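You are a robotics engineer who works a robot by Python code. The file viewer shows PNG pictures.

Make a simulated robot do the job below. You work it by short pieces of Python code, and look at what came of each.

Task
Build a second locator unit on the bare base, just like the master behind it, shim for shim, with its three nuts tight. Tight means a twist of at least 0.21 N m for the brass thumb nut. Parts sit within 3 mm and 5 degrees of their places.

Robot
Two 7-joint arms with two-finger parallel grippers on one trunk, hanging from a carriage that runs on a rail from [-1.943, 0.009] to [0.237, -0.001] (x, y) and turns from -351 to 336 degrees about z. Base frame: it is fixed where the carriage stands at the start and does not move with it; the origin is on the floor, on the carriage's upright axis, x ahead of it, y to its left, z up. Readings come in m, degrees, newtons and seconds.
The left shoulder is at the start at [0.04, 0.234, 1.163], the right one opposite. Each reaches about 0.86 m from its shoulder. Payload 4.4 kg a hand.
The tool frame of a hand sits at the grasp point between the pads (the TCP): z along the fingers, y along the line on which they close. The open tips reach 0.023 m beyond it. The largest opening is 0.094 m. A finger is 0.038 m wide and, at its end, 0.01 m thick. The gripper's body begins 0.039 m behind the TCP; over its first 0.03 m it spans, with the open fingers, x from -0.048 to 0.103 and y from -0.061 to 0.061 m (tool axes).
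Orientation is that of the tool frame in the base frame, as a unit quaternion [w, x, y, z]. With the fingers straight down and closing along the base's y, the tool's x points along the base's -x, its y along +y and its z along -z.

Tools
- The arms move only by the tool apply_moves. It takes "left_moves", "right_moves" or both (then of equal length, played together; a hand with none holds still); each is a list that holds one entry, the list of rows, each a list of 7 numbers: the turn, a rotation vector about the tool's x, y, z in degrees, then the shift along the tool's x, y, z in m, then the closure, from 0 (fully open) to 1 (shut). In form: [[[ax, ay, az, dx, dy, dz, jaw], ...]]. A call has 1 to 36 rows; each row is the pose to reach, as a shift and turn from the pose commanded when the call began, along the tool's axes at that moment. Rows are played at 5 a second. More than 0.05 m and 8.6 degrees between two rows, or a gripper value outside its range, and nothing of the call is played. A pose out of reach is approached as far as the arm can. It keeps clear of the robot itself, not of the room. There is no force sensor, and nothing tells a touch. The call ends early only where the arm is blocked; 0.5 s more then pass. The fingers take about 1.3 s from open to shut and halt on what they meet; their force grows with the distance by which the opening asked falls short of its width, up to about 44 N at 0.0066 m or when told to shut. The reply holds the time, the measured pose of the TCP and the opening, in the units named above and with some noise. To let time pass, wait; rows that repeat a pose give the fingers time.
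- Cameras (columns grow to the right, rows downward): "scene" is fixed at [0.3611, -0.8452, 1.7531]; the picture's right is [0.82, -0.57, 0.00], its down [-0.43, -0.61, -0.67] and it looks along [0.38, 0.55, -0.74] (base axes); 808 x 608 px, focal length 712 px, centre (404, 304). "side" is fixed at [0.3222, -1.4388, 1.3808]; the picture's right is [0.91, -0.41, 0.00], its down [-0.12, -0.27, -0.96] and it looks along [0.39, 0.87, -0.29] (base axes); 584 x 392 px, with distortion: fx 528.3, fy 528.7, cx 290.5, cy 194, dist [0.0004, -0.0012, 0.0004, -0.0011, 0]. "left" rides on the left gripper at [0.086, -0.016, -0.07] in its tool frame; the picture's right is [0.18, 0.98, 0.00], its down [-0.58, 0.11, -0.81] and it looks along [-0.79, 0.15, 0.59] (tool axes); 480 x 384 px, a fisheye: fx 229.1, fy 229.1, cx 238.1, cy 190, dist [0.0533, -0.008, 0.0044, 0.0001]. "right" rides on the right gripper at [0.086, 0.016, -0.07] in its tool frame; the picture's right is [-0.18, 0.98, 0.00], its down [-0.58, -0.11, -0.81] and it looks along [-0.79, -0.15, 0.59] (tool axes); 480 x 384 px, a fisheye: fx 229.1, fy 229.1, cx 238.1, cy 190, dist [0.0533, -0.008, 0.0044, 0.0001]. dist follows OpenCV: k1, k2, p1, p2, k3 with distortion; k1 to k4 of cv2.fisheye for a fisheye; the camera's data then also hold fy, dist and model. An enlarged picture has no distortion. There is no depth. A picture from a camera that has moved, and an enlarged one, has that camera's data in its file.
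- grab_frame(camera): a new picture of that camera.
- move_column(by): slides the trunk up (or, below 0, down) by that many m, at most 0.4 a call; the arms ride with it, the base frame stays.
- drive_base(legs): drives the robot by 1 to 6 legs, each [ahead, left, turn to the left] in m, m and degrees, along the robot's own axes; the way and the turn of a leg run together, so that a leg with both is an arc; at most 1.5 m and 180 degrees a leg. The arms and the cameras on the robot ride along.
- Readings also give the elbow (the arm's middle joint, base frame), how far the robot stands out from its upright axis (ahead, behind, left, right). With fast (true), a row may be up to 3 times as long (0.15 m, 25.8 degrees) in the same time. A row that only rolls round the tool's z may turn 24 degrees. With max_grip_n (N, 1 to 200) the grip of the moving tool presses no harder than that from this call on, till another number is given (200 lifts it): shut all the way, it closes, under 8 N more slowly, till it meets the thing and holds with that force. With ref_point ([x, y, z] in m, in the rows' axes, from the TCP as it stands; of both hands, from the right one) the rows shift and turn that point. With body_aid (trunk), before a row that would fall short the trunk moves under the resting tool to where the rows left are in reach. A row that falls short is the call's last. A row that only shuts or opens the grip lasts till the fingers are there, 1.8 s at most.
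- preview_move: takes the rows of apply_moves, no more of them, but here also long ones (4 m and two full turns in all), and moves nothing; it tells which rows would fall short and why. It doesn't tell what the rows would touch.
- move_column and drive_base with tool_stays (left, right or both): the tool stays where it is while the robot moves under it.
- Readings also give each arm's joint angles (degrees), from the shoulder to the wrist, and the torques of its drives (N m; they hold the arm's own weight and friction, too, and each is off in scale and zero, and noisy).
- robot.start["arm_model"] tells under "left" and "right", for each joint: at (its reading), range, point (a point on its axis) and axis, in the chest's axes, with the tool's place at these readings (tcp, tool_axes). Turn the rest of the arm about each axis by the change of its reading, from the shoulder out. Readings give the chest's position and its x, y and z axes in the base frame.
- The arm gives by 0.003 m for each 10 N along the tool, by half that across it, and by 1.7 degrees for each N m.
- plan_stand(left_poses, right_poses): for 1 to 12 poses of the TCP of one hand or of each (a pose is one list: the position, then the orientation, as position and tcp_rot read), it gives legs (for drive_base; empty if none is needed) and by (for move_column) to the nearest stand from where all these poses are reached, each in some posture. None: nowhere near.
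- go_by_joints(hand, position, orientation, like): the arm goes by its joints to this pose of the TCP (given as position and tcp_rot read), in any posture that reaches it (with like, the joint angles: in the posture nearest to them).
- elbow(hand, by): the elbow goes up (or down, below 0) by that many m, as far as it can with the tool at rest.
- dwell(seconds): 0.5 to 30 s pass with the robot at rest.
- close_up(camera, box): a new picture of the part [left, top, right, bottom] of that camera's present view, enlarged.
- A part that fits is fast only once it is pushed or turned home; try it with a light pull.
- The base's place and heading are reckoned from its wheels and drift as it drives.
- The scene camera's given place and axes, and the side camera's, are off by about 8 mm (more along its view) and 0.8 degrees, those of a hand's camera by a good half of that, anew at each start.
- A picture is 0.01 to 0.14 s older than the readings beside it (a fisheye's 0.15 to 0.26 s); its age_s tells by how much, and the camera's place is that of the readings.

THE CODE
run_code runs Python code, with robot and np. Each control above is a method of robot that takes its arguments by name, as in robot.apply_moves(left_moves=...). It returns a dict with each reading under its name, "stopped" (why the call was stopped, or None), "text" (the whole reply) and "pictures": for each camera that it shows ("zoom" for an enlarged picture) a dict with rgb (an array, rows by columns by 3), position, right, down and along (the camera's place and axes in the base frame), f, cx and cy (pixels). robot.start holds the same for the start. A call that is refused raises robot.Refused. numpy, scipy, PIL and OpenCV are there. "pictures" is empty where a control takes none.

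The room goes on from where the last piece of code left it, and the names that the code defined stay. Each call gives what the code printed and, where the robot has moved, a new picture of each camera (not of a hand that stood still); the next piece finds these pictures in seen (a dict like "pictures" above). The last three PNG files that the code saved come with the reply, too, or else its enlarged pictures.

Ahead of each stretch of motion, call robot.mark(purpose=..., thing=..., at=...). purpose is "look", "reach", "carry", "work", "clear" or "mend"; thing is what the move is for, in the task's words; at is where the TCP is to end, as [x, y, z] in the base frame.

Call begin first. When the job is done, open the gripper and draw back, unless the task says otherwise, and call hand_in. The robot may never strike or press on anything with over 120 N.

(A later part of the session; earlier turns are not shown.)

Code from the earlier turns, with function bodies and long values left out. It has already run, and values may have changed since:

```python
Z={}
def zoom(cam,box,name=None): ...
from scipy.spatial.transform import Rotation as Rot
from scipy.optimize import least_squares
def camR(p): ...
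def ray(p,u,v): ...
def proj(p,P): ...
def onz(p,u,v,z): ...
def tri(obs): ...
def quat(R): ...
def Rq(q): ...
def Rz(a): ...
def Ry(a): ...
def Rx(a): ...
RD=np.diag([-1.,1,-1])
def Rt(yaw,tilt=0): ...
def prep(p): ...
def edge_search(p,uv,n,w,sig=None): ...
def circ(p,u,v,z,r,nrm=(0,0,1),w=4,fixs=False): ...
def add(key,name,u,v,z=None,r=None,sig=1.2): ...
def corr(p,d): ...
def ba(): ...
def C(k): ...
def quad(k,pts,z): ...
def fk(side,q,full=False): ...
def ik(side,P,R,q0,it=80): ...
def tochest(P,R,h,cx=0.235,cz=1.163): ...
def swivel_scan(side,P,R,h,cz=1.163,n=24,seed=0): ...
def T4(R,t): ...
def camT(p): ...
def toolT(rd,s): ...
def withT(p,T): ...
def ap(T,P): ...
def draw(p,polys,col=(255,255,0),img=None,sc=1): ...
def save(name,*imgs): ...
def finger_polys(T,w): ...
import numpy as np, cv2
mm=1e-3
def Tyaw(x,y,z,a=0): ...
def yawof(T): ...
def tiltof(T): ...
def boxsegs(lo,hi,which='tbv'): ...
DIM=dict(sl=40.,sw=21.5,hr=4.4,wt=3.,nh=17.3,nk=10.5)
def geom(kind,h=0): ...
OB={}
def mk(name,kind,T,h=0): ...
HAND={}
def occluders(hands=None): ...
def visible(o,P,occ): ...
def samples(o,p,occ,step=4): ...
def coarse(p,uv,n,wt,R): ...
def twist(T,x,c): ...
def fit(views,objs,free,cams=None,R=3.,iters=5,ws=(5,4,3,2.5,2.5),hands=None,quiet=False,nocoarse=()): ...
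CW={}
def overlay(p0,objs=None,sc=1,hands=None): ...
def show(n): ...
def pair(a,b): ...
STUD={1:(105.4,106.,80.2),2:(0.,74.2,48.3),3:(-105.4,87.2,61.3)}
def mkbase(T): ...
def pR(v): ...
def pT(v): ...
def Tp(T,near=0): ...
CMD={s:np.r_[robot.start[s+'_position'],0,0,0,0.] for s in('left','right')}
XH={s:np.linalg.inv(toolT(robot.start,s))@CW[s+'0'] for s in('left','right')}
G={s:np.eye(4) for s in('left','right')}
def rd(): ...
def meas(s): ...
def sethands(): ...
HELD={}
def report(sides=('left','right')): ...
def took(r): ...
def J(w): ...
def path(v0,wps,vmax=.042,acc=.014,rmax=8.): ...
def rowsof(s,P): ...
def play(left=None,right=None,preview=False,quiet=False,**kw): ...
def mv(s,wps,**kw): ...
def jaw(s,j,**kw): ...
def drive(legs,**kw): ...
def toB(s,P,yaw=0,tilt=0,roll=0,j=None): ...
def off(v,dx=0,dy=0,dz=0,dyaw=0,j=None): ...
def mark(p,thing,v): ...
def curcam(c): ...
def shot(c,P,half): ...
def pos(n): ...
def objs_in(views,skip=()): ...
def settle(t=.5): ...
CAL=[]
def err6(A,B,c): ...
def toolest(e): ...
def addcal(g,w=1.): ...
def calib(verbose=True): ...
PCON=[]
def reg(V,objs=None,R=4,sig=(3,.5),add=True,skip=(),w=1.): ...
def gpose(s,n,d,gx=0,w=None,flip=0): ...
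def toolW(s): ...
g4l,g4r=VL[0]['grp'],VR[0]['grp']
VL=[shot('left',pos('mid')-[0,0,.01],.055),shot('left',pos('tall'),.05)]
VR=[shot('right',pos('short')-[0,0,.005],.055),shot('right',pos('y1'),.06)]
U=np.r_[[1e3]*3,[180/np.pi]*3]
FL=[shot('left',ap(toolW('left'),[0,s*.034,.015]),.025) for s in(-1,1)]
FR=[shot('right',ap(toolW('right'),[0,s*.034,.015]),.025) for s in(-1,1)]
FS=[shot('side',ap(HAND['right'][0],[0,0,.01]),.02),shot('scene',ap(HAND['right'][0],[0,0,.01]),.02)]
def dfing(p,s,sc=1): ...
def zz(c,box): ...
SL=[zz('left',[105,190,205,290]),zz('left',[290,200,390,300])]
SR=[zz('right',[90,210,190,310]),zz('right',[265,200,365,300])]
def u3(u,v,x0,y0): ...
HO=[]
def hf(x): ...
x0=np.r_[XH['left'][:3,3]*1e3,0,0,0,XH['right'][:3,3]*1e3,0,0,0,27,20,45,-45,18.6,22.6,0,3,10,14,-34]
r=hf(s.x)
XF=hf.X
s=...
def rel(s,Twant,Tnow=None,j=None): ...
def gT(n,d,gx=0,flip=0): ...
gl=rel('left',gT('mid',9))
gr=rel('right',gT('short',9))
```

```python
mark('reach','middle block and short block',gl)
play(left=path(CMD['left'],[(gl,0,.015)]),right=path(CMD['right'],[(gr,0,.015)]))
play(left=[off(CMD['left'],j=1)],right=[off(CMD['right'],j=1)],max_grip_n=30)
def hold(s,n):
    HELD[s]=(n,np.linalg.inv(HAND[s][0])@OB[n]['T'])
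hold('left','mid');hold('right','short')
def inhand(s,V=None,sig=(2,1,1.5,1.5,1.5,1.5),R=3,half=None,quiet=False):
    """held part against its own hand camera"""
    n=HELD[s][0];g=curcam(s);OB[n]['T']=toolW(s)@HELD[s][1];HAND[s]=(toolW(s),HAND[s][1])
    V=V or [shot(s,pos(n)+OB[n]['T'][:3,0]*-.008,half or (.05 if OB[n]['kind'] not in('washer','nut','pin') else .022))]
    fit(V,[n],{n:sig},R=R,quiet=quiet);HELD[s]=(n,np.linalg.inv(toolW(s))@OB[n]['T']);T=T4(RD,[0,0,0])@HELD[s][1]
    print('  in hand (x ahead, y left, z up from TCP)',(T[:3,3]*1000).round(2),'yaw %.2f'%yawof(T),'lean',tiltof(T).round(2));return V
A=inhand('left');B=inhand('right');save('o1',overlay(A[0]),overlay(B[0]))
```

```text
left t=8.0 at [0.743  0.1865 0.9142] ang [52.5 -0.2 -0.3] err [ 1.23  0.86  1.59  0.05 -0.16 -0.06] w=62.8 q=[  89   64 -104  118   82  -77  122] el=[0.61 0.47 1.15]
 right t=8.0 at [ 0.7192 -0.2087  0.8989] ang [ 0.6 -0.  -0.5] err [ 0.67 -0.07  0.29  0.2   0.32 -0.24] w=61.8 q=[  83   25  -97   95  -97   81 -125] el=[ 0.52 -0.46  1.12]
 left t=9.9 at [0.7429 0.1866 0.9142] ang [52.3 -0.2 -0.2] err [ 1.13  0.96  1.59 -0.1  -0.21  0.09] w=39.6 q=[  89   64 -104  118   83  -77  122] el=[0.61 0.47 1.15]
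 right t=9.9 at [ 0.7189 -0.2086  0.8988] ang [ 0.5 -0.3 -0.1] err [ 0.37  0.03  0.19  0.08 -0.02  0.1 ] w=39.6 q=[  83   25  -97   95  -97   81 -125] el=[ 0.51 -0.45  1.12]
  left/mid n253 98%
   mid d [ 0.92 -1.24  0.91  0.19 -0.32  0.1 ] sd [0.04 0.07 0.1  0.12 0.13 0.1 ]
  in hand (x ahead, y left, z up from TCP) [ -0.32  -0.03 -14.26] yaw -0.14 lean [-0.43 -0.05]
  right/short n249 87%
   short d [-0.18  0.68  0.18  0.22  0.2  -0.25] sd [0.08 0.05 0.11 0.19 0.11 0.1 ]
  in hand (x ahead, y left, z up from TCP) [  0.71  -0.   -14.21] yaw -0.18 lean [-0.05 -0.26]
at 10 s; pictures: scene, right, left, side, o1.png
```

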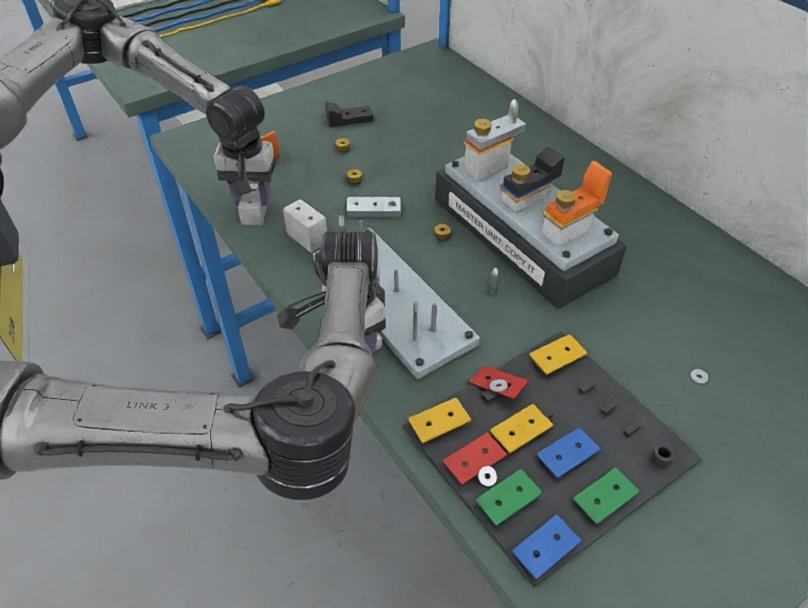

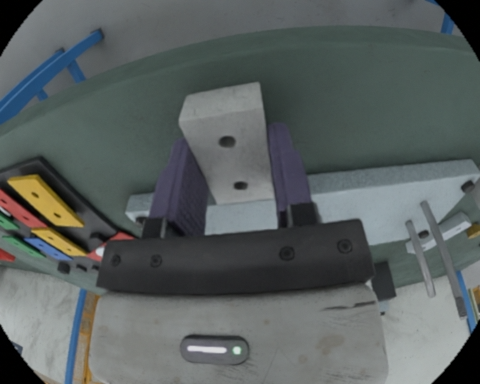

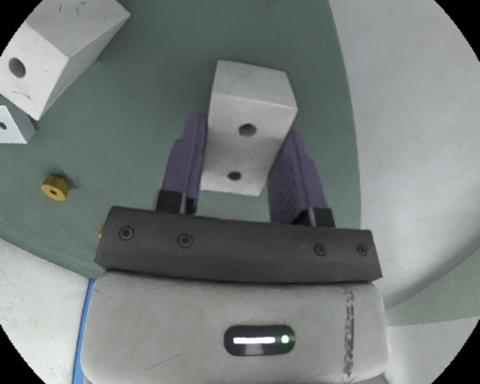

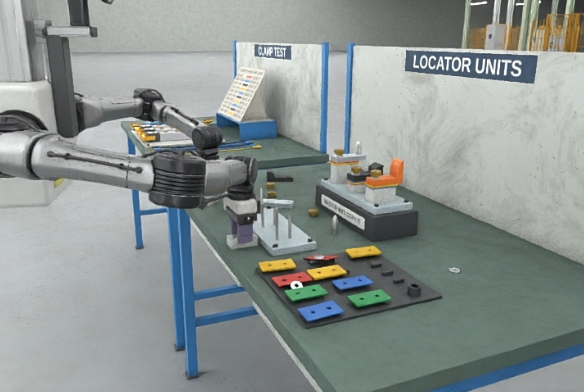

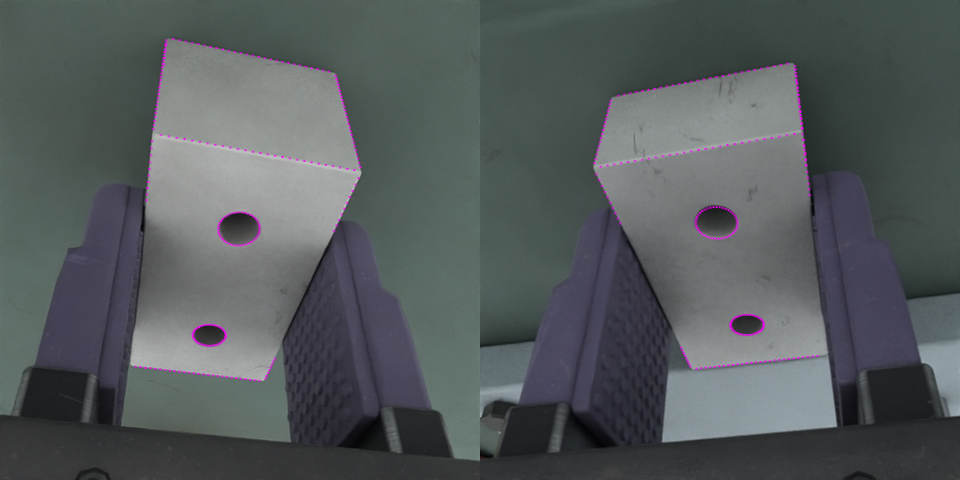

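```python
ZB=.8767
TOP={1:ZB,2:ZB,3:ZB}
def tipz(k): return ap(OB['base']['T'],[0,0,STUD[k][1]*mm])[2]
def seat(k,z,x=18):
    B=OB['base']['T'];P=ap(B,[x*mm,STUD[k][0]*mm,0]);return Tyaw(P[0],P[1],z,yawof(B))
def cmdfor(s,Tw,j=None):
    """commanded pose for the tool pose Tw (W), open loop"""
    v=Tp(np.linalg.inv(G[s])@Tw,0);return np.r_[v,CMD[s][6] if j is None else j]
def toolfor(s,Tobj): return Tobj@np.linalg.inv(HELD[s][1])
hr=cmdfor('right',toolfor('right',seat(2,tipz(2)+.025+.005)))
c0=CMD['right'];PR=path(c0,[(np.r_[c0[:2],hr[2]+.016,c0[3:]],.04),(off(hr,dz=16),.02),(hr,0,.012)])
c0=CMD['left'];wl=toB('left',[.785,.13,1.055],0);PL=path(c0,[(off(c0,dz=90),.06),(wl,)])
play(left=PL,right=PR,preview=True)
mark('carry','short block onto the middle studs',hr)
play(left=PL,right=PR);settle()
```

```text
12 rows: every row is in reach
 left t=13.3 at [0.7818 0.1305 1.0569] ang [ 0.  -0.1  0.3] err [-0.79  0.01 -0.45  0.15 -0.02  0.42] w=39.6 q=[100  54 -93 109  97 -93  70] el=[0.64 0.42 1.2 ]
 right t=13.3 at [ 0.8161 -0.1535  0.998 ] ang [-0.  -0.1 -0.6] err [ 0.27  0.16  0.04  0.29  0.04 -0.23] w=39.6 q=[  91    8  -92   69  -89   89 -135] el=[ 0.57 -0.36  1.17]
at 14 s; pictures: scene, right, left, side
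```

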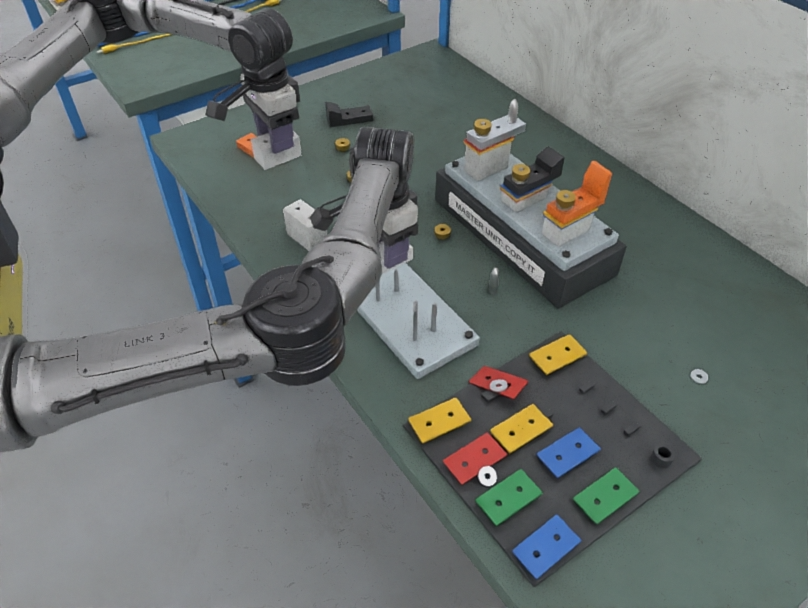

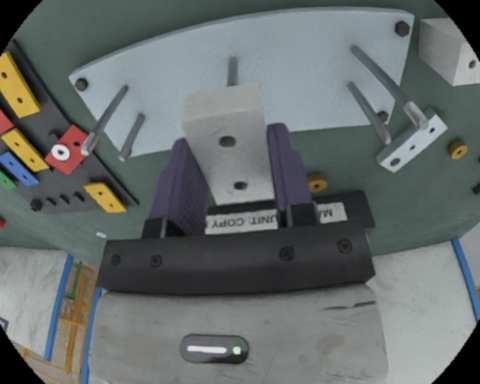

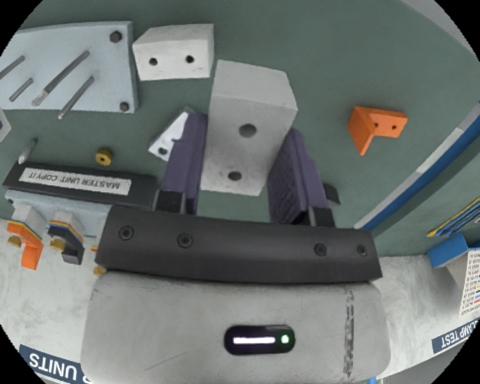

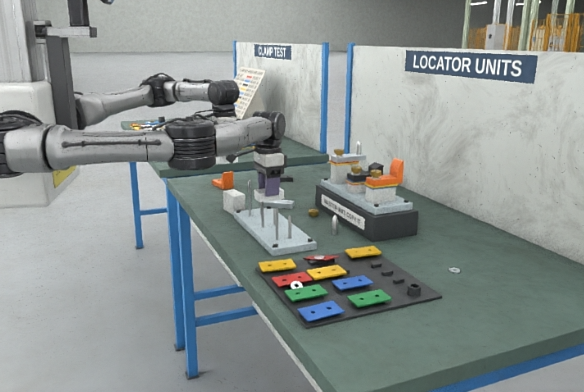

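```python
def studP(k,x=18,z=None): return ap(OB['base']['T'],[x*mm,STUD[k][0]*mm,(STUD[k][1]*.6 if z is None else z)*mm])
def misfit(n,k):
    T=OB[n]['T'];B=OB['base']['T'];hx=(-18,18) if OB[n]['kind'] not in('washer','nut','pin') else (0,)
    h=dict(washer=DIM['wt'],nut=DIM['nh'],block=OB[n]['h'],shim=OB[n]['h']).get(OB[n]['kind'],16)
    o=[(ap(T,[x*mm,0,-h*mm])-ap(B,[sx*mm,STUD[k][0]*mm,STUD[k][1+i]*mm]))*1000 for i,(x,sx) in enumerate(zip(hx,(0,36)))]
    print('  hole - stud tip',*[a.round(2) for a in o],'yaw %.2f'%(yawof(T)-yawof(B)),'lean',tiltof(T).round(2));return o
def align(s,k,extra=(),fixed=('side',),skip=(),half=None,R=3,nearby=None,add=True):
    n=HELD[s][0];g=curcam(s);small=OB[n]['kind'] in('washer','nut','pin')
    Vh=shot(s,pos(n)+OB[n]['T'][:3,0]*(0 if small else -.012)-[0,0,.008],half or (.035 if small else .058))
    V=[shot(s,studP(j),.05) for j in (nearby or (1,2,3)) if j!=k]+[shot(s,P,h) for P,h in extra]
    reg(V+[Vh],R=R,skip=skip,add=add);inhand(s,[Vh],R=2);misfit(n,k)
    F=[shot(c,pos(n)-[0,0,.015],.02) for c in fixed]
    if F:
        T0=OB[n]['T'].copy();fit(F+[Vh],[n],{n:(1,1,1,.5,.5,.5)},R=1.5,nocoarse=());misfit(n,k);OB[n]['T']=T0
    save('o1',overlay(Vh),*[overlay(p) for p in V[:2]])
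    if F: save('o2',*[overlay(p) for p in F])
    return Vh,V,F
Vh,V,F=align('right',2,extra=[(pos('tall'),.05)]);calib()
```

```text
right/tall n85 69%; right/silver n198 87%; right/nut1 n113 82%; right/nut3 n36 91%; right/base n168 73%; right/y3 n93 80%; right/base n208 63%; right/tall n189 91%; right/base n71 78%; right/nut3 n63 79%; right/base n102 77%
   right@9 d [ 0.82 -1.45 -0.32  0.03  0.04 -0.14] sd [0.04 0.05 0.04 0.01 0.02 0.01]
  right/short n205 64%
   short d [-0.05 -0.03 -0.07  0.19 -0.37 -0.06] sd [0.2  0.08 0.21 0.34 0.19 0.15]
  in hand (x ahead, y left, z up from TCP) [  0.66  -0.03 -14.28] yaw -0.24 lean [-0.42 -0.45]
  hole - stud tip [ 1.2  -1.2   4.44] [ 1.19 -1.14 30.57] yaw 0.09 lean [-0.37  0.01]
  side/short n122 85%; right/short n205 68%
   short d [ 0.02  0.04  0.1  -0.26  0.22 -0.06] sd [0.09 0.06 0.08 0.25 0.12 0.14]
  hole - stud tip [ 1.12 -1.25  4.61] [ 1.12 -1.23 30.6 ] yaw 0.04 lean [-0.15  0.28]
 XH {'left': array([ 89.38, -17.49, -74.63]), 'right': array([ 92.71,  19.48, -72.54])} G [ 3.4  -0.55 -2.9   0.08 -0.07  0.1 ]
  res left@5 [-0.44  0.65 -0.05  0.03 -0.01 -0.  ]
  res right@5 [ 0.3  -0.17  0.29  0.04 -0.05  0.05]
  res right@9 [ 0.31 -0.82 -0.41  0.01  0.01 -0.07]
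at 14 s; pictures: o1.png, o2.png
```

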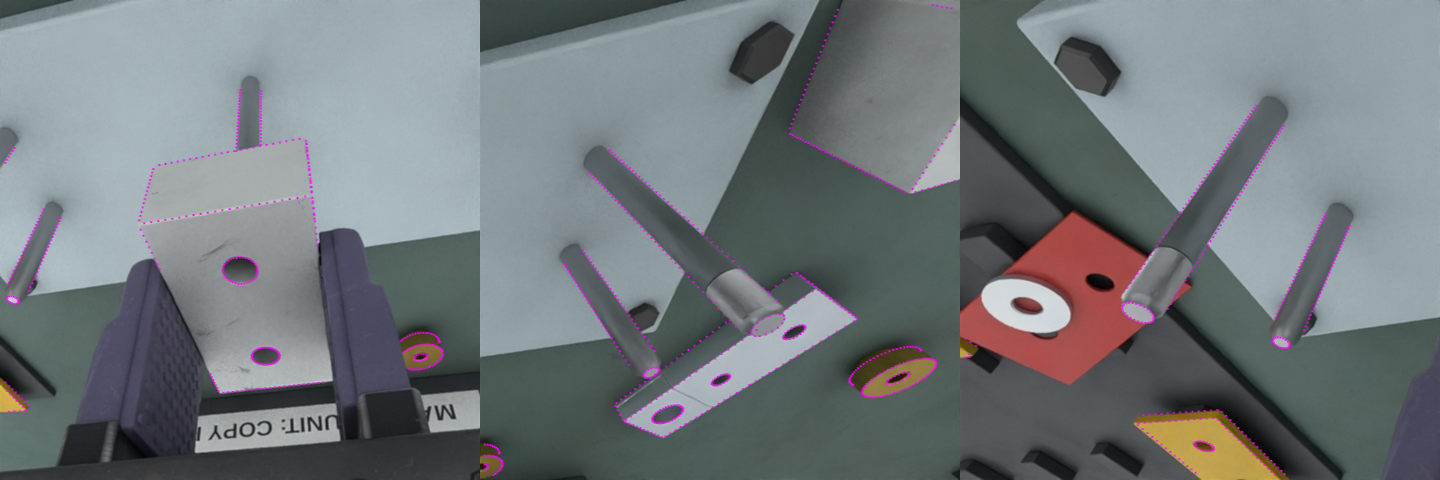

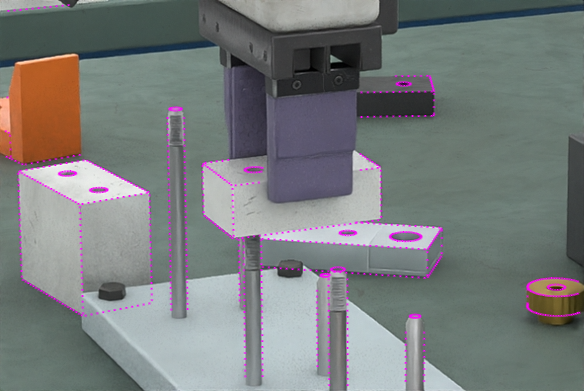

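```python
def start_in(s,k,depth=7,Tw=None):
    n=HELD[s][0];h=dict(washer=DIM['wt'],nut=DIM['nh'],block=OB[n]['h'],shim=OB[n]['h']).get(OB[n]['kind'],16)
    small=OB[n]['kind'] in('washer','nut')
    Tn=toolW(s)@HELD[s][1];Tw=seat(k,tipz(k)+h*mm,0 if small else 18)
    if small: Tw=Tyaw(*Tw[:3,3],yawof(Tn))
    v=rel(s,toolfor(s,Tw));gap=(CMD[s][2]-v[2])*1000;print('  correction',np.r_[(v-CMD[s])[:3]*1000,(v-CMD[s])[3:6]].round(2))
    return v,gap
def entered(s,tol=1.5):
    T0=HELD[s][1].copy();V=inhand(s,quiet=True);e=err6(HELD[s][1],T0,T0[:3,3])*U;print('  slip',e.round(2))
    return np.abs(e[:3]).max()<tol and np.abs(e[3:]).max()<2.5,V
v,gap=start_in('right',2);v[4:6]=CMD['right'][4:6]
e0=meas('right')[2]-CMD['right'][2]
mv('right',[(off(v,dz=2),.002,.004),(off(v,dz=-7),0,.005)])
ok,V=entered('right');ez=meas('right')[2]-CMD['right'][2]-e0;print(ok,ez)
if ok and ez<.0015:
    fin=off(v,dz=-(tipz(2)-TOP[2])*1000+.3)
    mv('right',[(off(fin,dz=6),0,.012),(fin,0,.005)]);ok,V=entered('right')
    F=shot('side',pos('short'),.02);save('o1',overlay(V[0]),overlay(F))
```

```text
correction [-0.82  1.08 -4.59 -0.08 -0.35  0.02]
 right t=14.8 at [ 0.8154 -0.153   0.9859] ang [-0.5 -0.1 -0.5] err [ 0.39 -0.42 -0.46 -0.08  0.04 -0.12] w=39.6 q=[  90    8  -92   69  -90   88 -134] el=[ 0.57 -0.36  1.16]
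  in hand (x ahead, y left, z up from TCP) [  0.78  -0.1  -14.35] yaw -0.13 lean [-0.55 -0.28]
  slip [-0.12 -0.07  0.07  0.17 -0.13 -0.11]
True -0.0004096505212906054
 right t=16.4 at [ 0.815  -0.1535  0.9213] ang [-0.6  0.  -0.6] err [-0.01 -0.92  1.99 -0.2   0.15 -0.23] w=39.6 q=[  84    8  -95   68  -94   83 -135] el=[ 0.56 -0.36  1.12]
  in hand (x ahead, y left, z up from TCP) [  0.93  -0.05 -14.33] yaw -0.03 lean [ 0.06 -0.35]
  slip [-0.14  0.05 -0.02 -0.08  0.61 -0.09]
at 16 s; pictures: scene, right, side, o1.png
```

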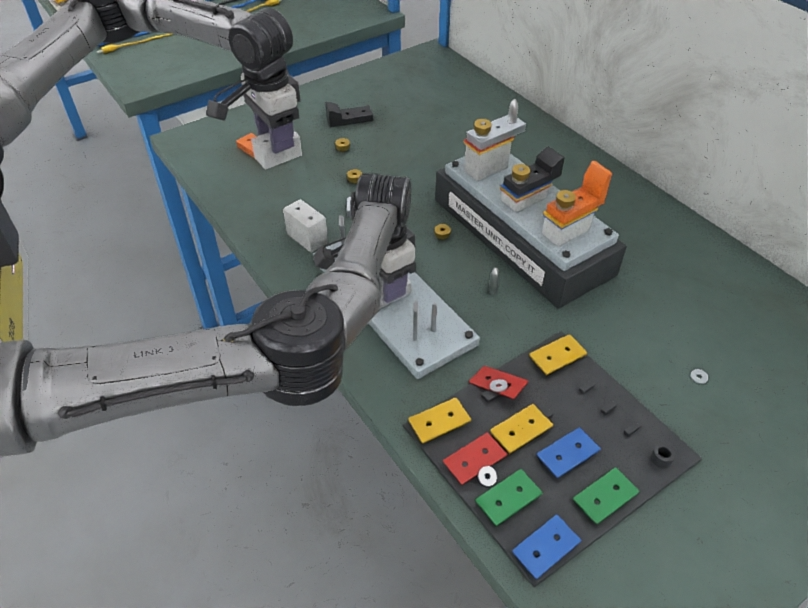

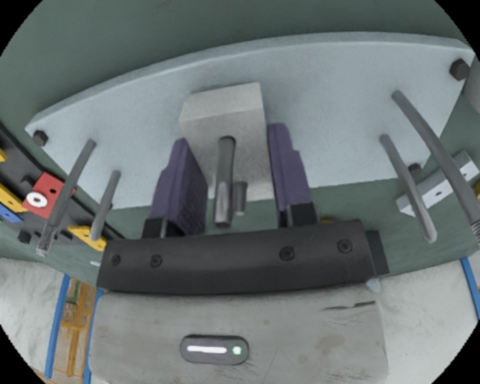

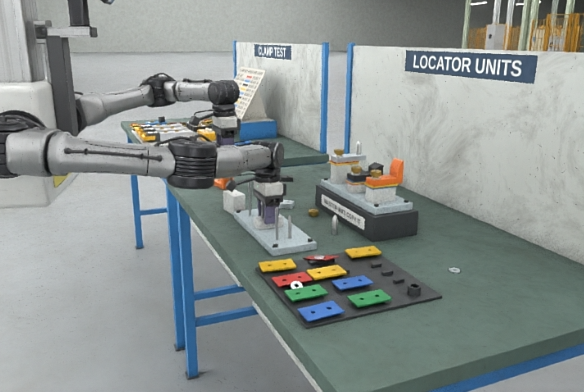

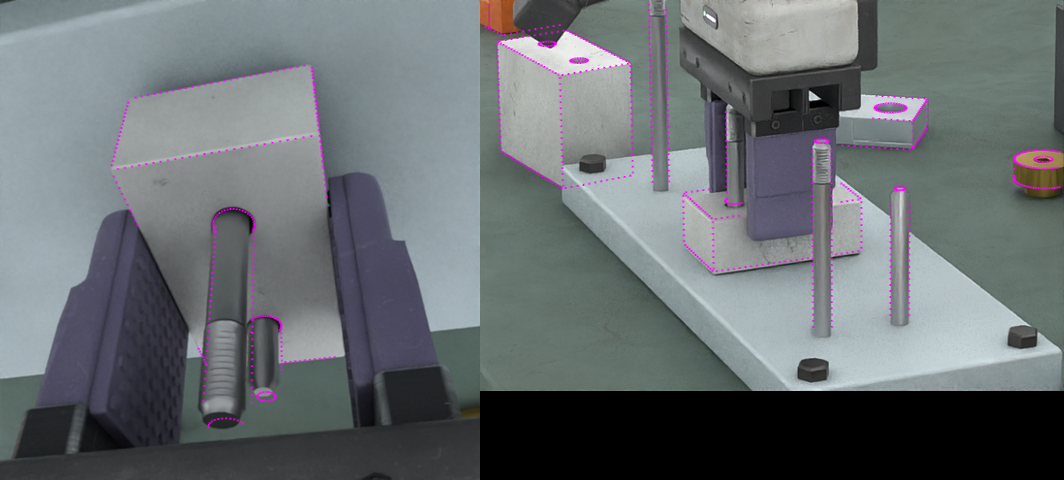

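```python
show('short');T0=OB['short']['T'].copy()
fit([F],['short'],{'short':(.3,.3,3,.2,.2,.2)},R=3);show('short');OB['short']['T']=T0
V2=[shot('right',studP(1),.05),shot('right',studP(3),.05)];reg(V2+V,add=False);inhand('right',V);show('short');print(rd()['right_joint torques'],rd()['chest position'])
```

```text
short at [ 819.32 -154.23  904.09] yaw -0.50 lean [-0.    0.14]
  side/short n112 66%
   short d [-0.1   0.05 -1.16 -0.01 -0.05  0.01] sd [0.17 0.28 0.17 0.19 0.17 0.19]
  short at [ 819.23 -154.17  902.92] yaw -0.49 lean [-0.06  0.15]
  right/tall n27 74%; right/silver n139 82%; right/nut1 n84 79%; right/base n155 48%; right/y2 n81 77%; right/y3 n29 79%; right/bl1 n65 47%; right/base n162 70%; right/base n114 61%
   right@11 d [ 0.39  0.77  1.03 -0.1   0.01 -0.1 ] sd [0.04 0.04 0.04 0.01 0.03 0.01]
  right/short n200 85%
   short d [-0.01  0.    0.02 -0.02 -0.01 -0.01] sd [0.1  0.06 0.14 0.21 0.13 0.13]
  in hand (x ahead, y left, z up from TCP) [  0.92  -0.05 -14.31] yaw -0.04 lean [ 0.05 -0.34]
  short at [ 819.7  -153.49  905.14] yaw -0.62 lean [-0.01  0.25]
[25.57, -2.72, 9.69, 1.62, 0.65, 0.04, -0.11] [0.2334, -0.0019, 1.1635]
at 16 s; pictures: 122_zoom.png, 123_zoom.png
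```

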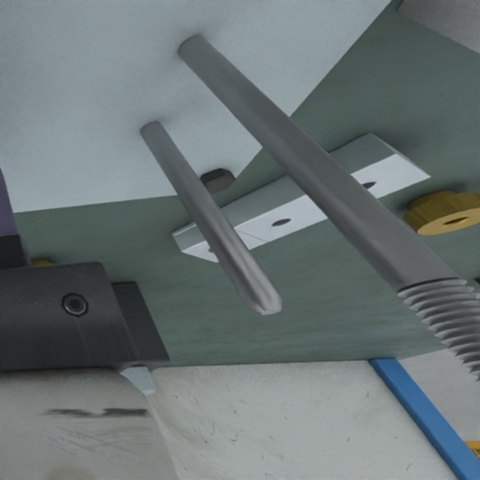

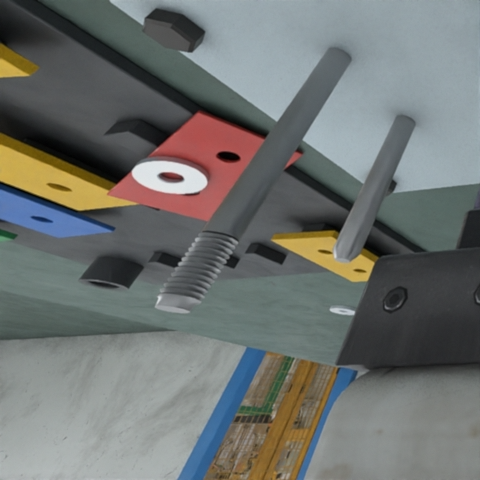

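```python
def release(s,w,k=None,n=None):
    n=HELD[s][0];v=off(CMD[s],j=J(w));mark('clear',NAME.get(n,n),v);play(**{s:[v]},quiet=True);del HELD[s]
    if k:
        h=dict(washer=DIM['wt'],block=OB[n]['h'],shim=OB[n]['h']).get(OB[n]['kind'],16);TOP[k]+=h*mm
        OB[n]['T']=seat(k,TOP[k],0 if OB[n]['kind']=='washer' else 18)
NAME=dict(short='short block',mid='middle block',tall='tall block',bl1='blue shim',bl2='blue shim',y1='yellow shim',y2='yellow shim',y3='yellow shim',r1='red shim',r2='red shim',orange='orange locator',black='black locator',silver='pin holder',wA='washer',wB='washer',wC='washer',nut1='thumb nut',nut2='thumb nut',nut3='thumb nut',pin='locating pin')
def wait(s,n,P): return np.vstack([np.tile(CMD[s],(n,1)),P]) if n else P
def atz(v,z,j=None):
    v=np.array(v,float);v[2]=z
    if j is not None: v[6]=j
    return v
hl=cmdfor('left',toolfor('left',seat(3,tipz(3)+.040+.005)))
gr=cmdfor('right',gT('bl2',4),J(56));c0=off(CMD['right'],j=J(56))
PR=path(c0,[(atz(c0,1.025),.03),(atz(off(gr,dy=150),1.025),.1),(off(gr,dz=70),.03),(off(gr,dz=22),0,.02)])
PL=wait('left',4,path(CMD['left'],[(atz(hl,1.06),.03),(hl,0,.012)]))
play(left=PL,right=PR,preview=True)
release('right',56,2)
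mark('carry','middle block onto the near studs',hl)
play(left=PL,right=PR);settle()
```

```text
20 rows: right hand would fall short: row 15, 16, 17, 18, 19, 20 (row 15: joint 7 at its end (1 is at the shoulder); short by 0.033 m and 0.0 degrees; another posture of the arm reaches the last pose; with body_aid the robot looks for a place from which the rows are in reach)
time: 20.7
left_position: [0.8129, -0.232, 1.06]
left_tcp_rot: [-0.005, 0.004, 1.0, 0.0]
left_gripper_width: 0.0396
left_joint angles: [95.8, -3.6, -91.8, 51.4, 96.3, -92.0, 70.0]
left_joint torques: [22.31, 3.7, 9.3, -1.43, -0.1, 0.28, -0.32]
left_elbow: [0.6767, 0.0638, 1.208]
right_position: [0.7391, -0.5326, 1.0021]
right_tcp_rot: [0.001, -0.015, 1.0, -0.001]
right_gripper_width: 0.0557
right_joint angles: [90.6, 46.6, -92.1, 71.4, -89.2, 88.4, -172.3]
right_joint torques: [22.21, -0.85, 8.25, -0.52, -0.17, -0.06, -0.05]
right_elbow: [0.4114, -0.5542, 1.1719]
right hand out of reach, approached as far as the arm can: row 15 (row 15: joint 7 at its end (1 is at the shoulder); short by 0.03 m and 1.0 degrees)
left joints allow a turn about the tool's z of: [240.0, -100.0]
right joints allow a turn about the tool's z of: [340.0, 0.0]
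trunk travel left (down, up): [-0.3, 0.47]
robot x, y, heading: [0.2341, 0.0019, -15.4]
stands out: [0.679, 0.094, 0.295, 0.552]
chest position: [0.2328, 0.0003, 1.1703]
chest axes: [[0.9641, -0.2656, -0.0007], [0.2656, 0.9641, 0.0002], [0.0006, -0.0004, 1.0]]
 left t=20.7 at [ 0.8129 -0.232   1.06  ] ang [-0.5 -0.6 -0. ] err [-3.3  26.7  33.65 -0.18 -0.08  0.13] w=39.6 q=[ 96  -4 -92  51  96 -92  70] el=[0.68 0.06 1.21]
 right t=20.7 at [ 0.7391 -0.5326  1.0021] ang [ 1.7  0.1 -0.1] err [ 0.73 94.16 84.37 -0.54  0.18 -0.04] w=55.7 q=[  91   47  -92   71  -89   88 -172] el=[ 0.41 -0.55  1.17]
Traceback (most recent call last):
  File "code37", line 20, in <module>
    play(left=PL,right=PR);settle()
    ~~~~^^^^^^^^^^^^^^^^^^
RuntimeError: move fell short
at 21 s; pictures: scene, right, left, side
```

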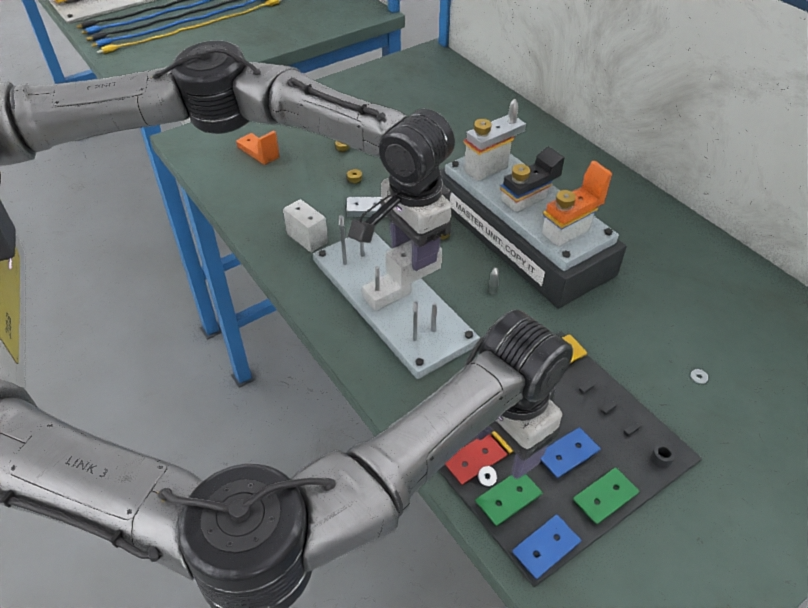

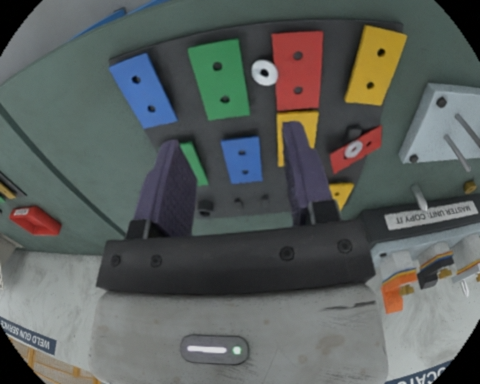

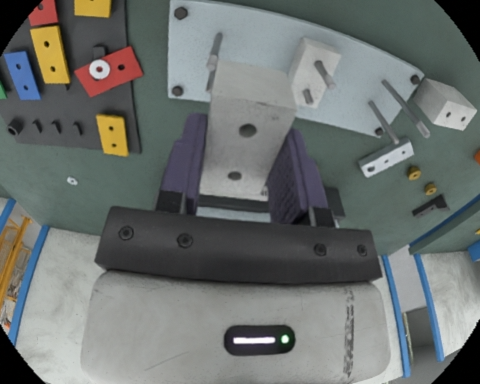

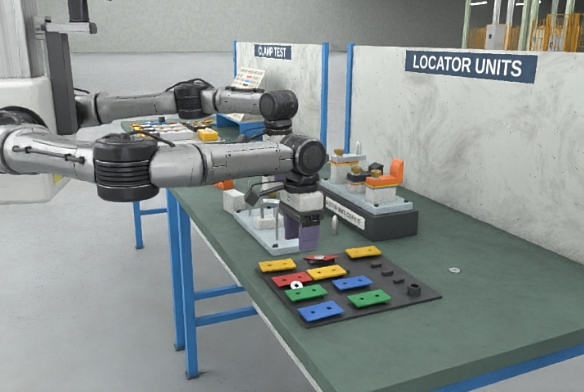

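```python
print(PL[14],meas('left'));print(PR[13],PR[14],meas('right'))
print(robot.preview_move(right_moves=[[[0,0,0,0,0,0,float(J(56))]]])['text'])
CMD['left']=PL[14].copy()
CMD['right']=np.r_[meas('right'),J(56)]
_play=play
def play(left=None,right=None,preview=False,quiet=False,check=True,**kw):
    if check and not preview:
        Ps={s:np.array(P) for s,P in(('left',left),('right',right)) if P is not None};N=max(len(P) for P in Ps.values())
        if N>1:
            Ps={s:np.vstack([P,np.tile(P[-1],(N-len(P),1))]) for s,P in Ps.items()};k=np.unique(np.linspace(0,N-1,min(N,36)).round().astype(int))
            t=robot.preview_move(**{s+'_moves':[rowsof(s,P[k])] for s,P in Ps.items()})['text']
            if 'every row is in reach' not in t: raise RuntimeError(t)
    return _play(left=left,right=right,preview=preview,quiet=quiet,**kw)
def cmdfor(s,Tw,j=None,near=None):
    v=Tp(np.linalg.inv(G[s])@Tw,CMD[s][3] if near is None else near);return np.r_[v,CMD[s][6] if j is None else j]
gr=cmdfor('right',gT('bl2',4,flip=180),J(56),near=-180);print(gr)
c0=CMD['right']
PR=path(c0,[(np.r_[c0[:3]+[0,-.02,0],-60,gr[4:]],.03),(off(gr,dz=50),)])
PL=path(CMD['left'],[(atz(hl,1.05),.015),(hl,0,.012)])
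play(left=PL,right=PR,preview=True)
```

```text
[ 0.814  -0.2331  1.0597 -0.2692 -0.4685 -0.1268  1.    ] [ 0.8129 -0.232   1.06   -0.4584 -0.5729 -0.0023]
[ 0.7393 -0.5214  1.0059  2.231  -0.0712 -0.0842  0.4043] [ 0.7384 -0.5604  0.9919  2.2617 -0.0702 -0.0812  0.4043] [ 0.7391 -0.5326  1.0021  1.7189  0.1128 -0.1163]
every row is in reach
[   0.7384   -0.6268    0.8957 -177.7383    0.0702    0.0812    0.4043]
27 rows: every row is in reach
at 21 s; pictures: scene, side
```

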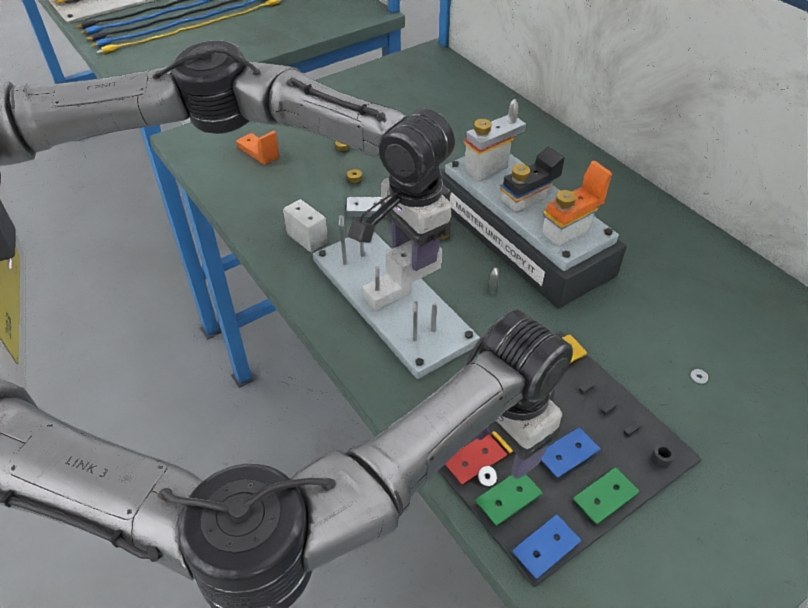

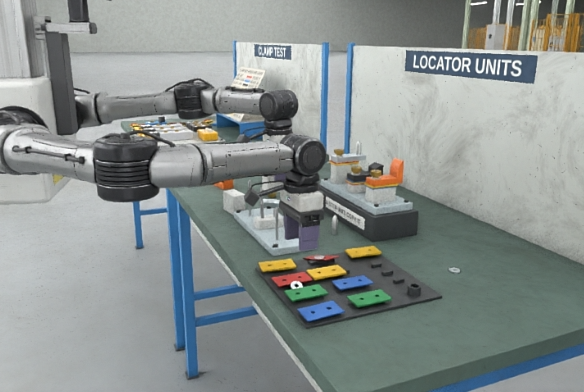

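```python
mark('carry','middle block onto the near studs',hl)
play(left=PL,right=PR);settle()
Vh,V,F=align('left',3,extra=[(pos('y1'),.06)],fixed=())
VR=[shot('right',pos('bl2'),.055),shot('right',pos('r1'),.06),shot('right',pos('g2'),.05)];reg(VR);calib()
save('o2',*[overlay(p) for p in VR])
```

```text
left t=26.3 at [ 0.817  -0.2589  1.0278] ang [-0.5 -0.5 -0. ] err [ 0.8  -0.2   1.45 -0.18  0.04  0.13] w=39.6 q=[ 93 -10 -92  41  94 -90  66] el=[0.66 0.03 1.18]
 right t=26.3 at [ 0.7372 -0.6267  0.9457] ang [-177.7    0.2   -0.3] err [-1.17  0.06 -0.03  0.03  0.15 -0.43] w=55.7 q=[ 86  44 -92  51 -89  84 -11] el=[ 0.42 -0.55  1.14]
  left/tall n171 85%; left/silver n130 86%; left/nut1 n101 83%; left/nut2 n93 82%; left/base n192 69%; left/short n278 45%; left/base n171 80%; left/y1 n143 52%; left/y2 n119 76%; left/r1 n130 67%; left/bl1 n110 45%; left/g1 n40 70%; left/g2 n82 89%; left/short n127 57%; left/y3 n37 83%; left/nut3 n56 78%; left/base n70 84%
   left@15 d [-0.47 -0.3  -1.62  0.06  0.   -0.  ] sd [0.05 0.05 0.03 0.01 0.02 0.01]
  left/mid n207 73%
   mid d [-0.04  0.07  0.07 -0.04  0.11  0.1 ] sd [0.16 0.07 0.18 0.28 0.15 0.14]
  in hand (x ahead, y left, z up from TCP) [ -0.36   0.03 -14.2 ] yaw -0.04 lean [-0.32 -0.01]
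  hole - stud tip [ 0.25 -0.36  4.91] [ 0.25 -0.41 30.77] yaw -0.08 lean [ 0.07 -0.04]
  right/bl2 n314 50%; right/g1 n39 66%; right/y1 n177 85%; right/y2 n140 66%; right/r1 n202 52%; right/g1 n100 52%; right/r1 n112 56%; right/bl1 n52 94%; right/bl2 n197 61%; right/g1 n166 75%; right/g2 n73 54%
   right@15 d [-1.25 -0.38 -0.3  -0.18  0.25 -0.02] sd [0.07 0.04 0.08 0.03 0.05 0.02]
 XH {'left': array([ 89.59, -17.49, -74.48]), 'right': array([ 92.56,  19.43, -72.37])} G [ 2.79 -0.92 -3.24  0.1   0.03 -0.01]
  res right@9 [ 0.42 -0.54 -0.06 -0.03  0.04 -0.07]
  res left@15 [-0.36  0.09 -0.55  0.07 -0.01 -0.01]
  res right@15 [-0.06 -0.57 -0.18 -0.12  0.09  0.01]
at 27 s; pictures: scene, right, left, side, o1.png, o2.png
```

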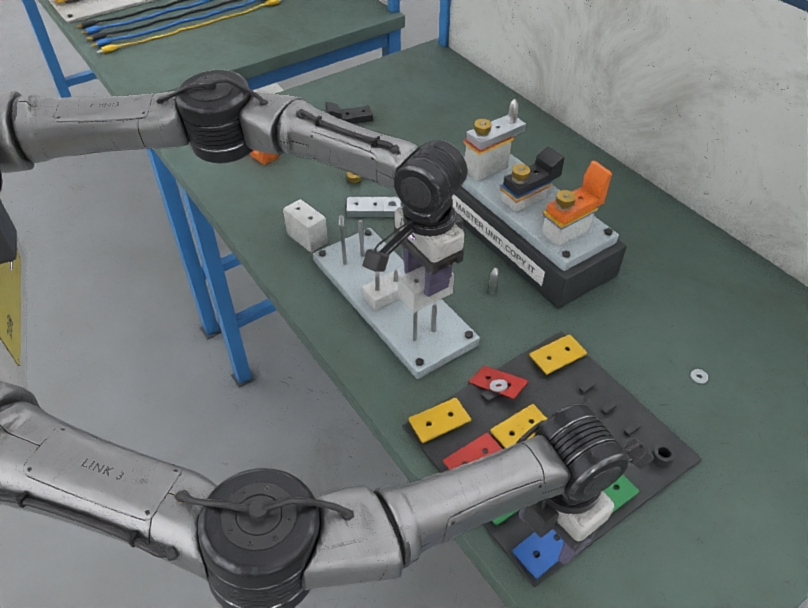

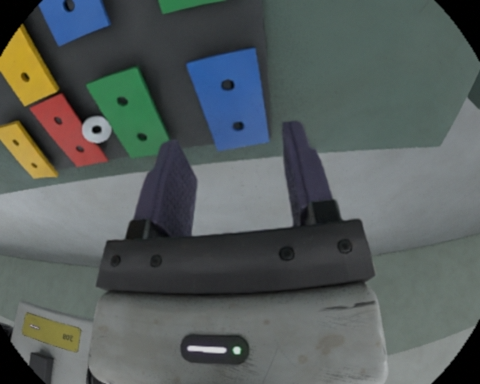

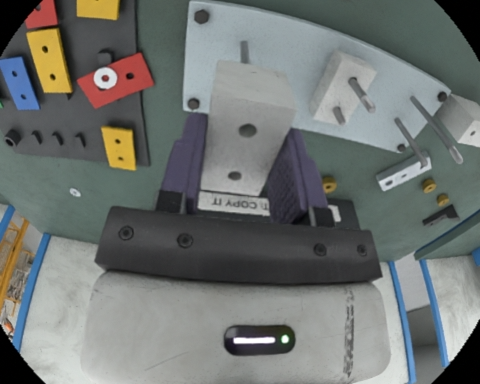

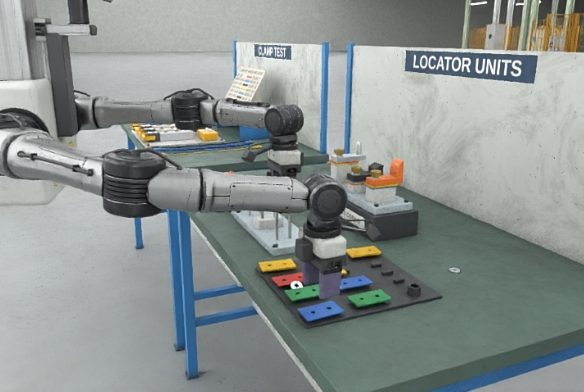

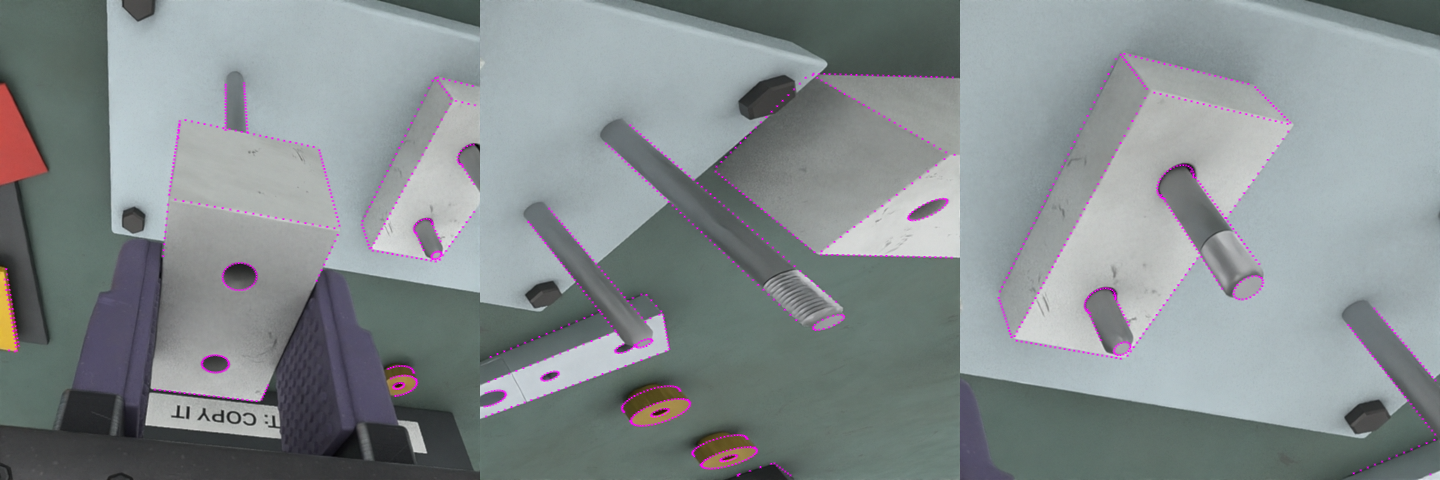

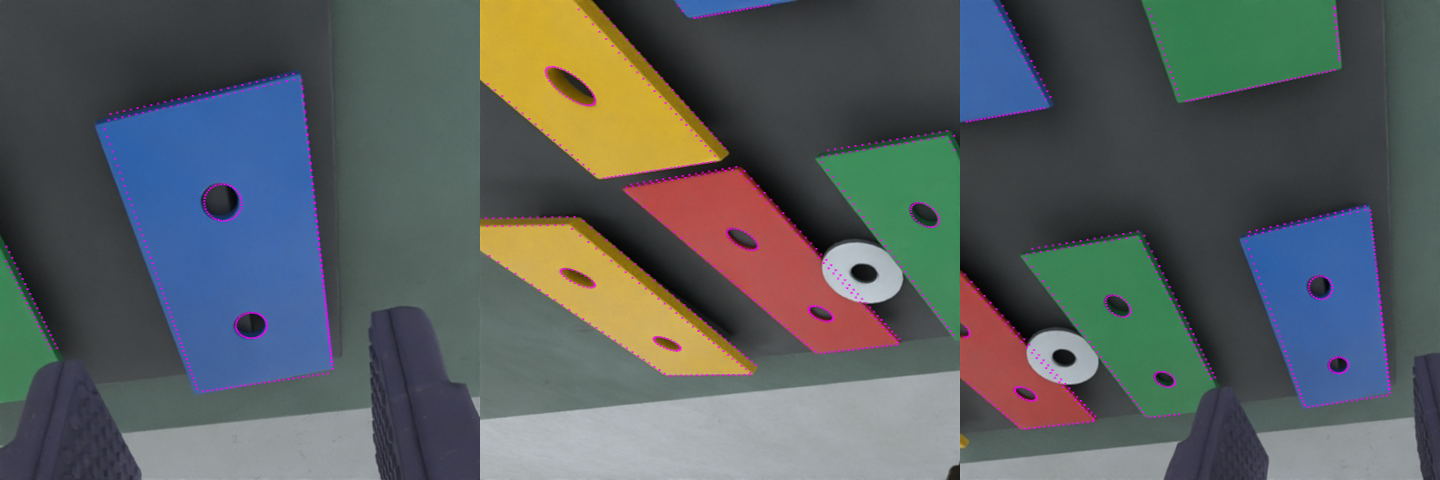

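```python
DIM['sw']=22.
SH=['y1','y2','y3','r1','bl1','bl2','g1','g2']
for n in SH: mk(n,'shim',OB[n]['T'],OB[n]['h'])
Hs=dict(HAND);HAND.clear()
fit([Z[k] for k in('mat','smat','rr2','r2')],SH,{k:[1,1,.5,0,0,1] for k in SH},R=0,quiet=True)
HAND.update(Hs)
for n in SH: show(n)
reg(VR,R=1.5);calib()
def seat_part(s,k,fast=.014,extra=-.5,side=True):
    n=HELD[s][0];v,gap=start_in(s,k)
    mark('carry',NAME[n],off(v,dz=-(tipz(k)-TOP[k])*1000))
    mv(s,[(off(v,dz=2),.002,.004),(off(v,dz=-7),0,.005)])
    ok,V=entered(s);ez=meas(s)[2]-CMD[s][2]
    if not ok or ez>.0035: save('o1',overlay(V[0]));raise RuntimeError('not entered')
    fin=off(v,dz=-(tipz(k)-TOP[k])*1000+extra)
    mv(s,[(off(fin,dz=5),0,fast),(fin,0,.005)]);ok,V=entered(s);show(n)
    im=[overlay(V[0])]
    if side: im.append(overlay(shot('side',pos(n),.02)))
    save('o1',*im);return ok
seat_part('left',3)
```

```text
y1 at [ 744.8  -399.27  875.33] yaw -7.74 lean [0. 0.]
  y2 at [ 832.39 -477.67  875.24] yaw -1.02 lean [0. 0.]
  y3 at [ 969.02 -408.44  875.32] yaw -4.88 lean [0. 0.]
  r1 at [ 748.18 -476.39  872.15] yaw -0.29 lean [0. 0.]
  bl1 at [ 860.8  -544.13  873.22] yaw -1.32 lean [0. 0.]
  bl2 at [ 742.73 -627.17  872.86] yaw 2.42 lean [0. 0.]
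  g1 at [ 747.8  -548.55  874.24] yaw -0.20 lean [0. 0.]
  g2 at [ 855.74 -621.    874.2 ] yaw -0.27 lean [0. 0.]
  right/bl2 n317 80%; right/g1 n42 57%; right/y1 n179 99%; right/y2 n140 85%; right/r1 n205 69%; right/g1 n103 97%; right/r1 n112 64%; right/bl1 n54 31%; right/bl2 n197 85%; right/g1 n169 93%; right/g2 n74 100%
   right@15 d [-0.34 -0.69 -0.28  0.19 -0.25 -0.08] sd [0.07 0.03 0.08 0.02 0.04 0.02]
 XH {'left': array([ 89.45, -17.39, -74.54]), 'right': array([ 92.34,  19.59, -72.54])} G [ 2.83 -1.01 -3.19  0.13 -0.03 -0.03]
  res right@9 [ 0.38 -0.47 -0.17 -0.    0.01 -0.05]
  res left@15 [-0.29  0.15 -0.51  0.05 -0.01 -0.01]
  res right@15 [-0.13 -1.09 -0.2  -0.03 -0.   -0.05]
  correction [-0.41  0.65 -4.96  0.19  0.09 -0.06]
 left t=27.9 at [ 0.8168 -0.258   1.0148] ang [ 0.1 -0.5 -0.1] err [ 1.01  0.05  0.4   0.2  -0.05  0.08] w=39.6 q=[ 92  -9 -92  42  94 -90  67] el=[0.66 0.03 1.18]
  in hand (x ahead, y left, z up from TCP) [ -0.48   0.26 -14.18] yaw -0.01 lean [-0.36  0.06]
  slip [ 0.12  0.23 -0.01  0.07 -0.04 -0.03]
 left t=29.6 at [ 0.8169 -0.2585  0.9341] ang [ 0.1 -0.1 -0.1] err [ 1.11 -0.45  0.56  0.2   0.29  0.08] w=39.6 q=[ 84 -10 -94  40  89 -84  66] el=[0.66 0.03 1.13]
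  in hand (x ahead, y left, z up from TCP) [ -0.14   0.17 -14.18] yaw -0.17 lean [ 0.19 -0.03]
  slip [-0.34 -0.09 -0.   -0.09  0.55  0.16]
  mid at [ 819.5  -259.42  916.49] yaw -0.08 lean [ 0.27 -0.05]
at 30 s; pictures: scene, left, side, o1.png
```

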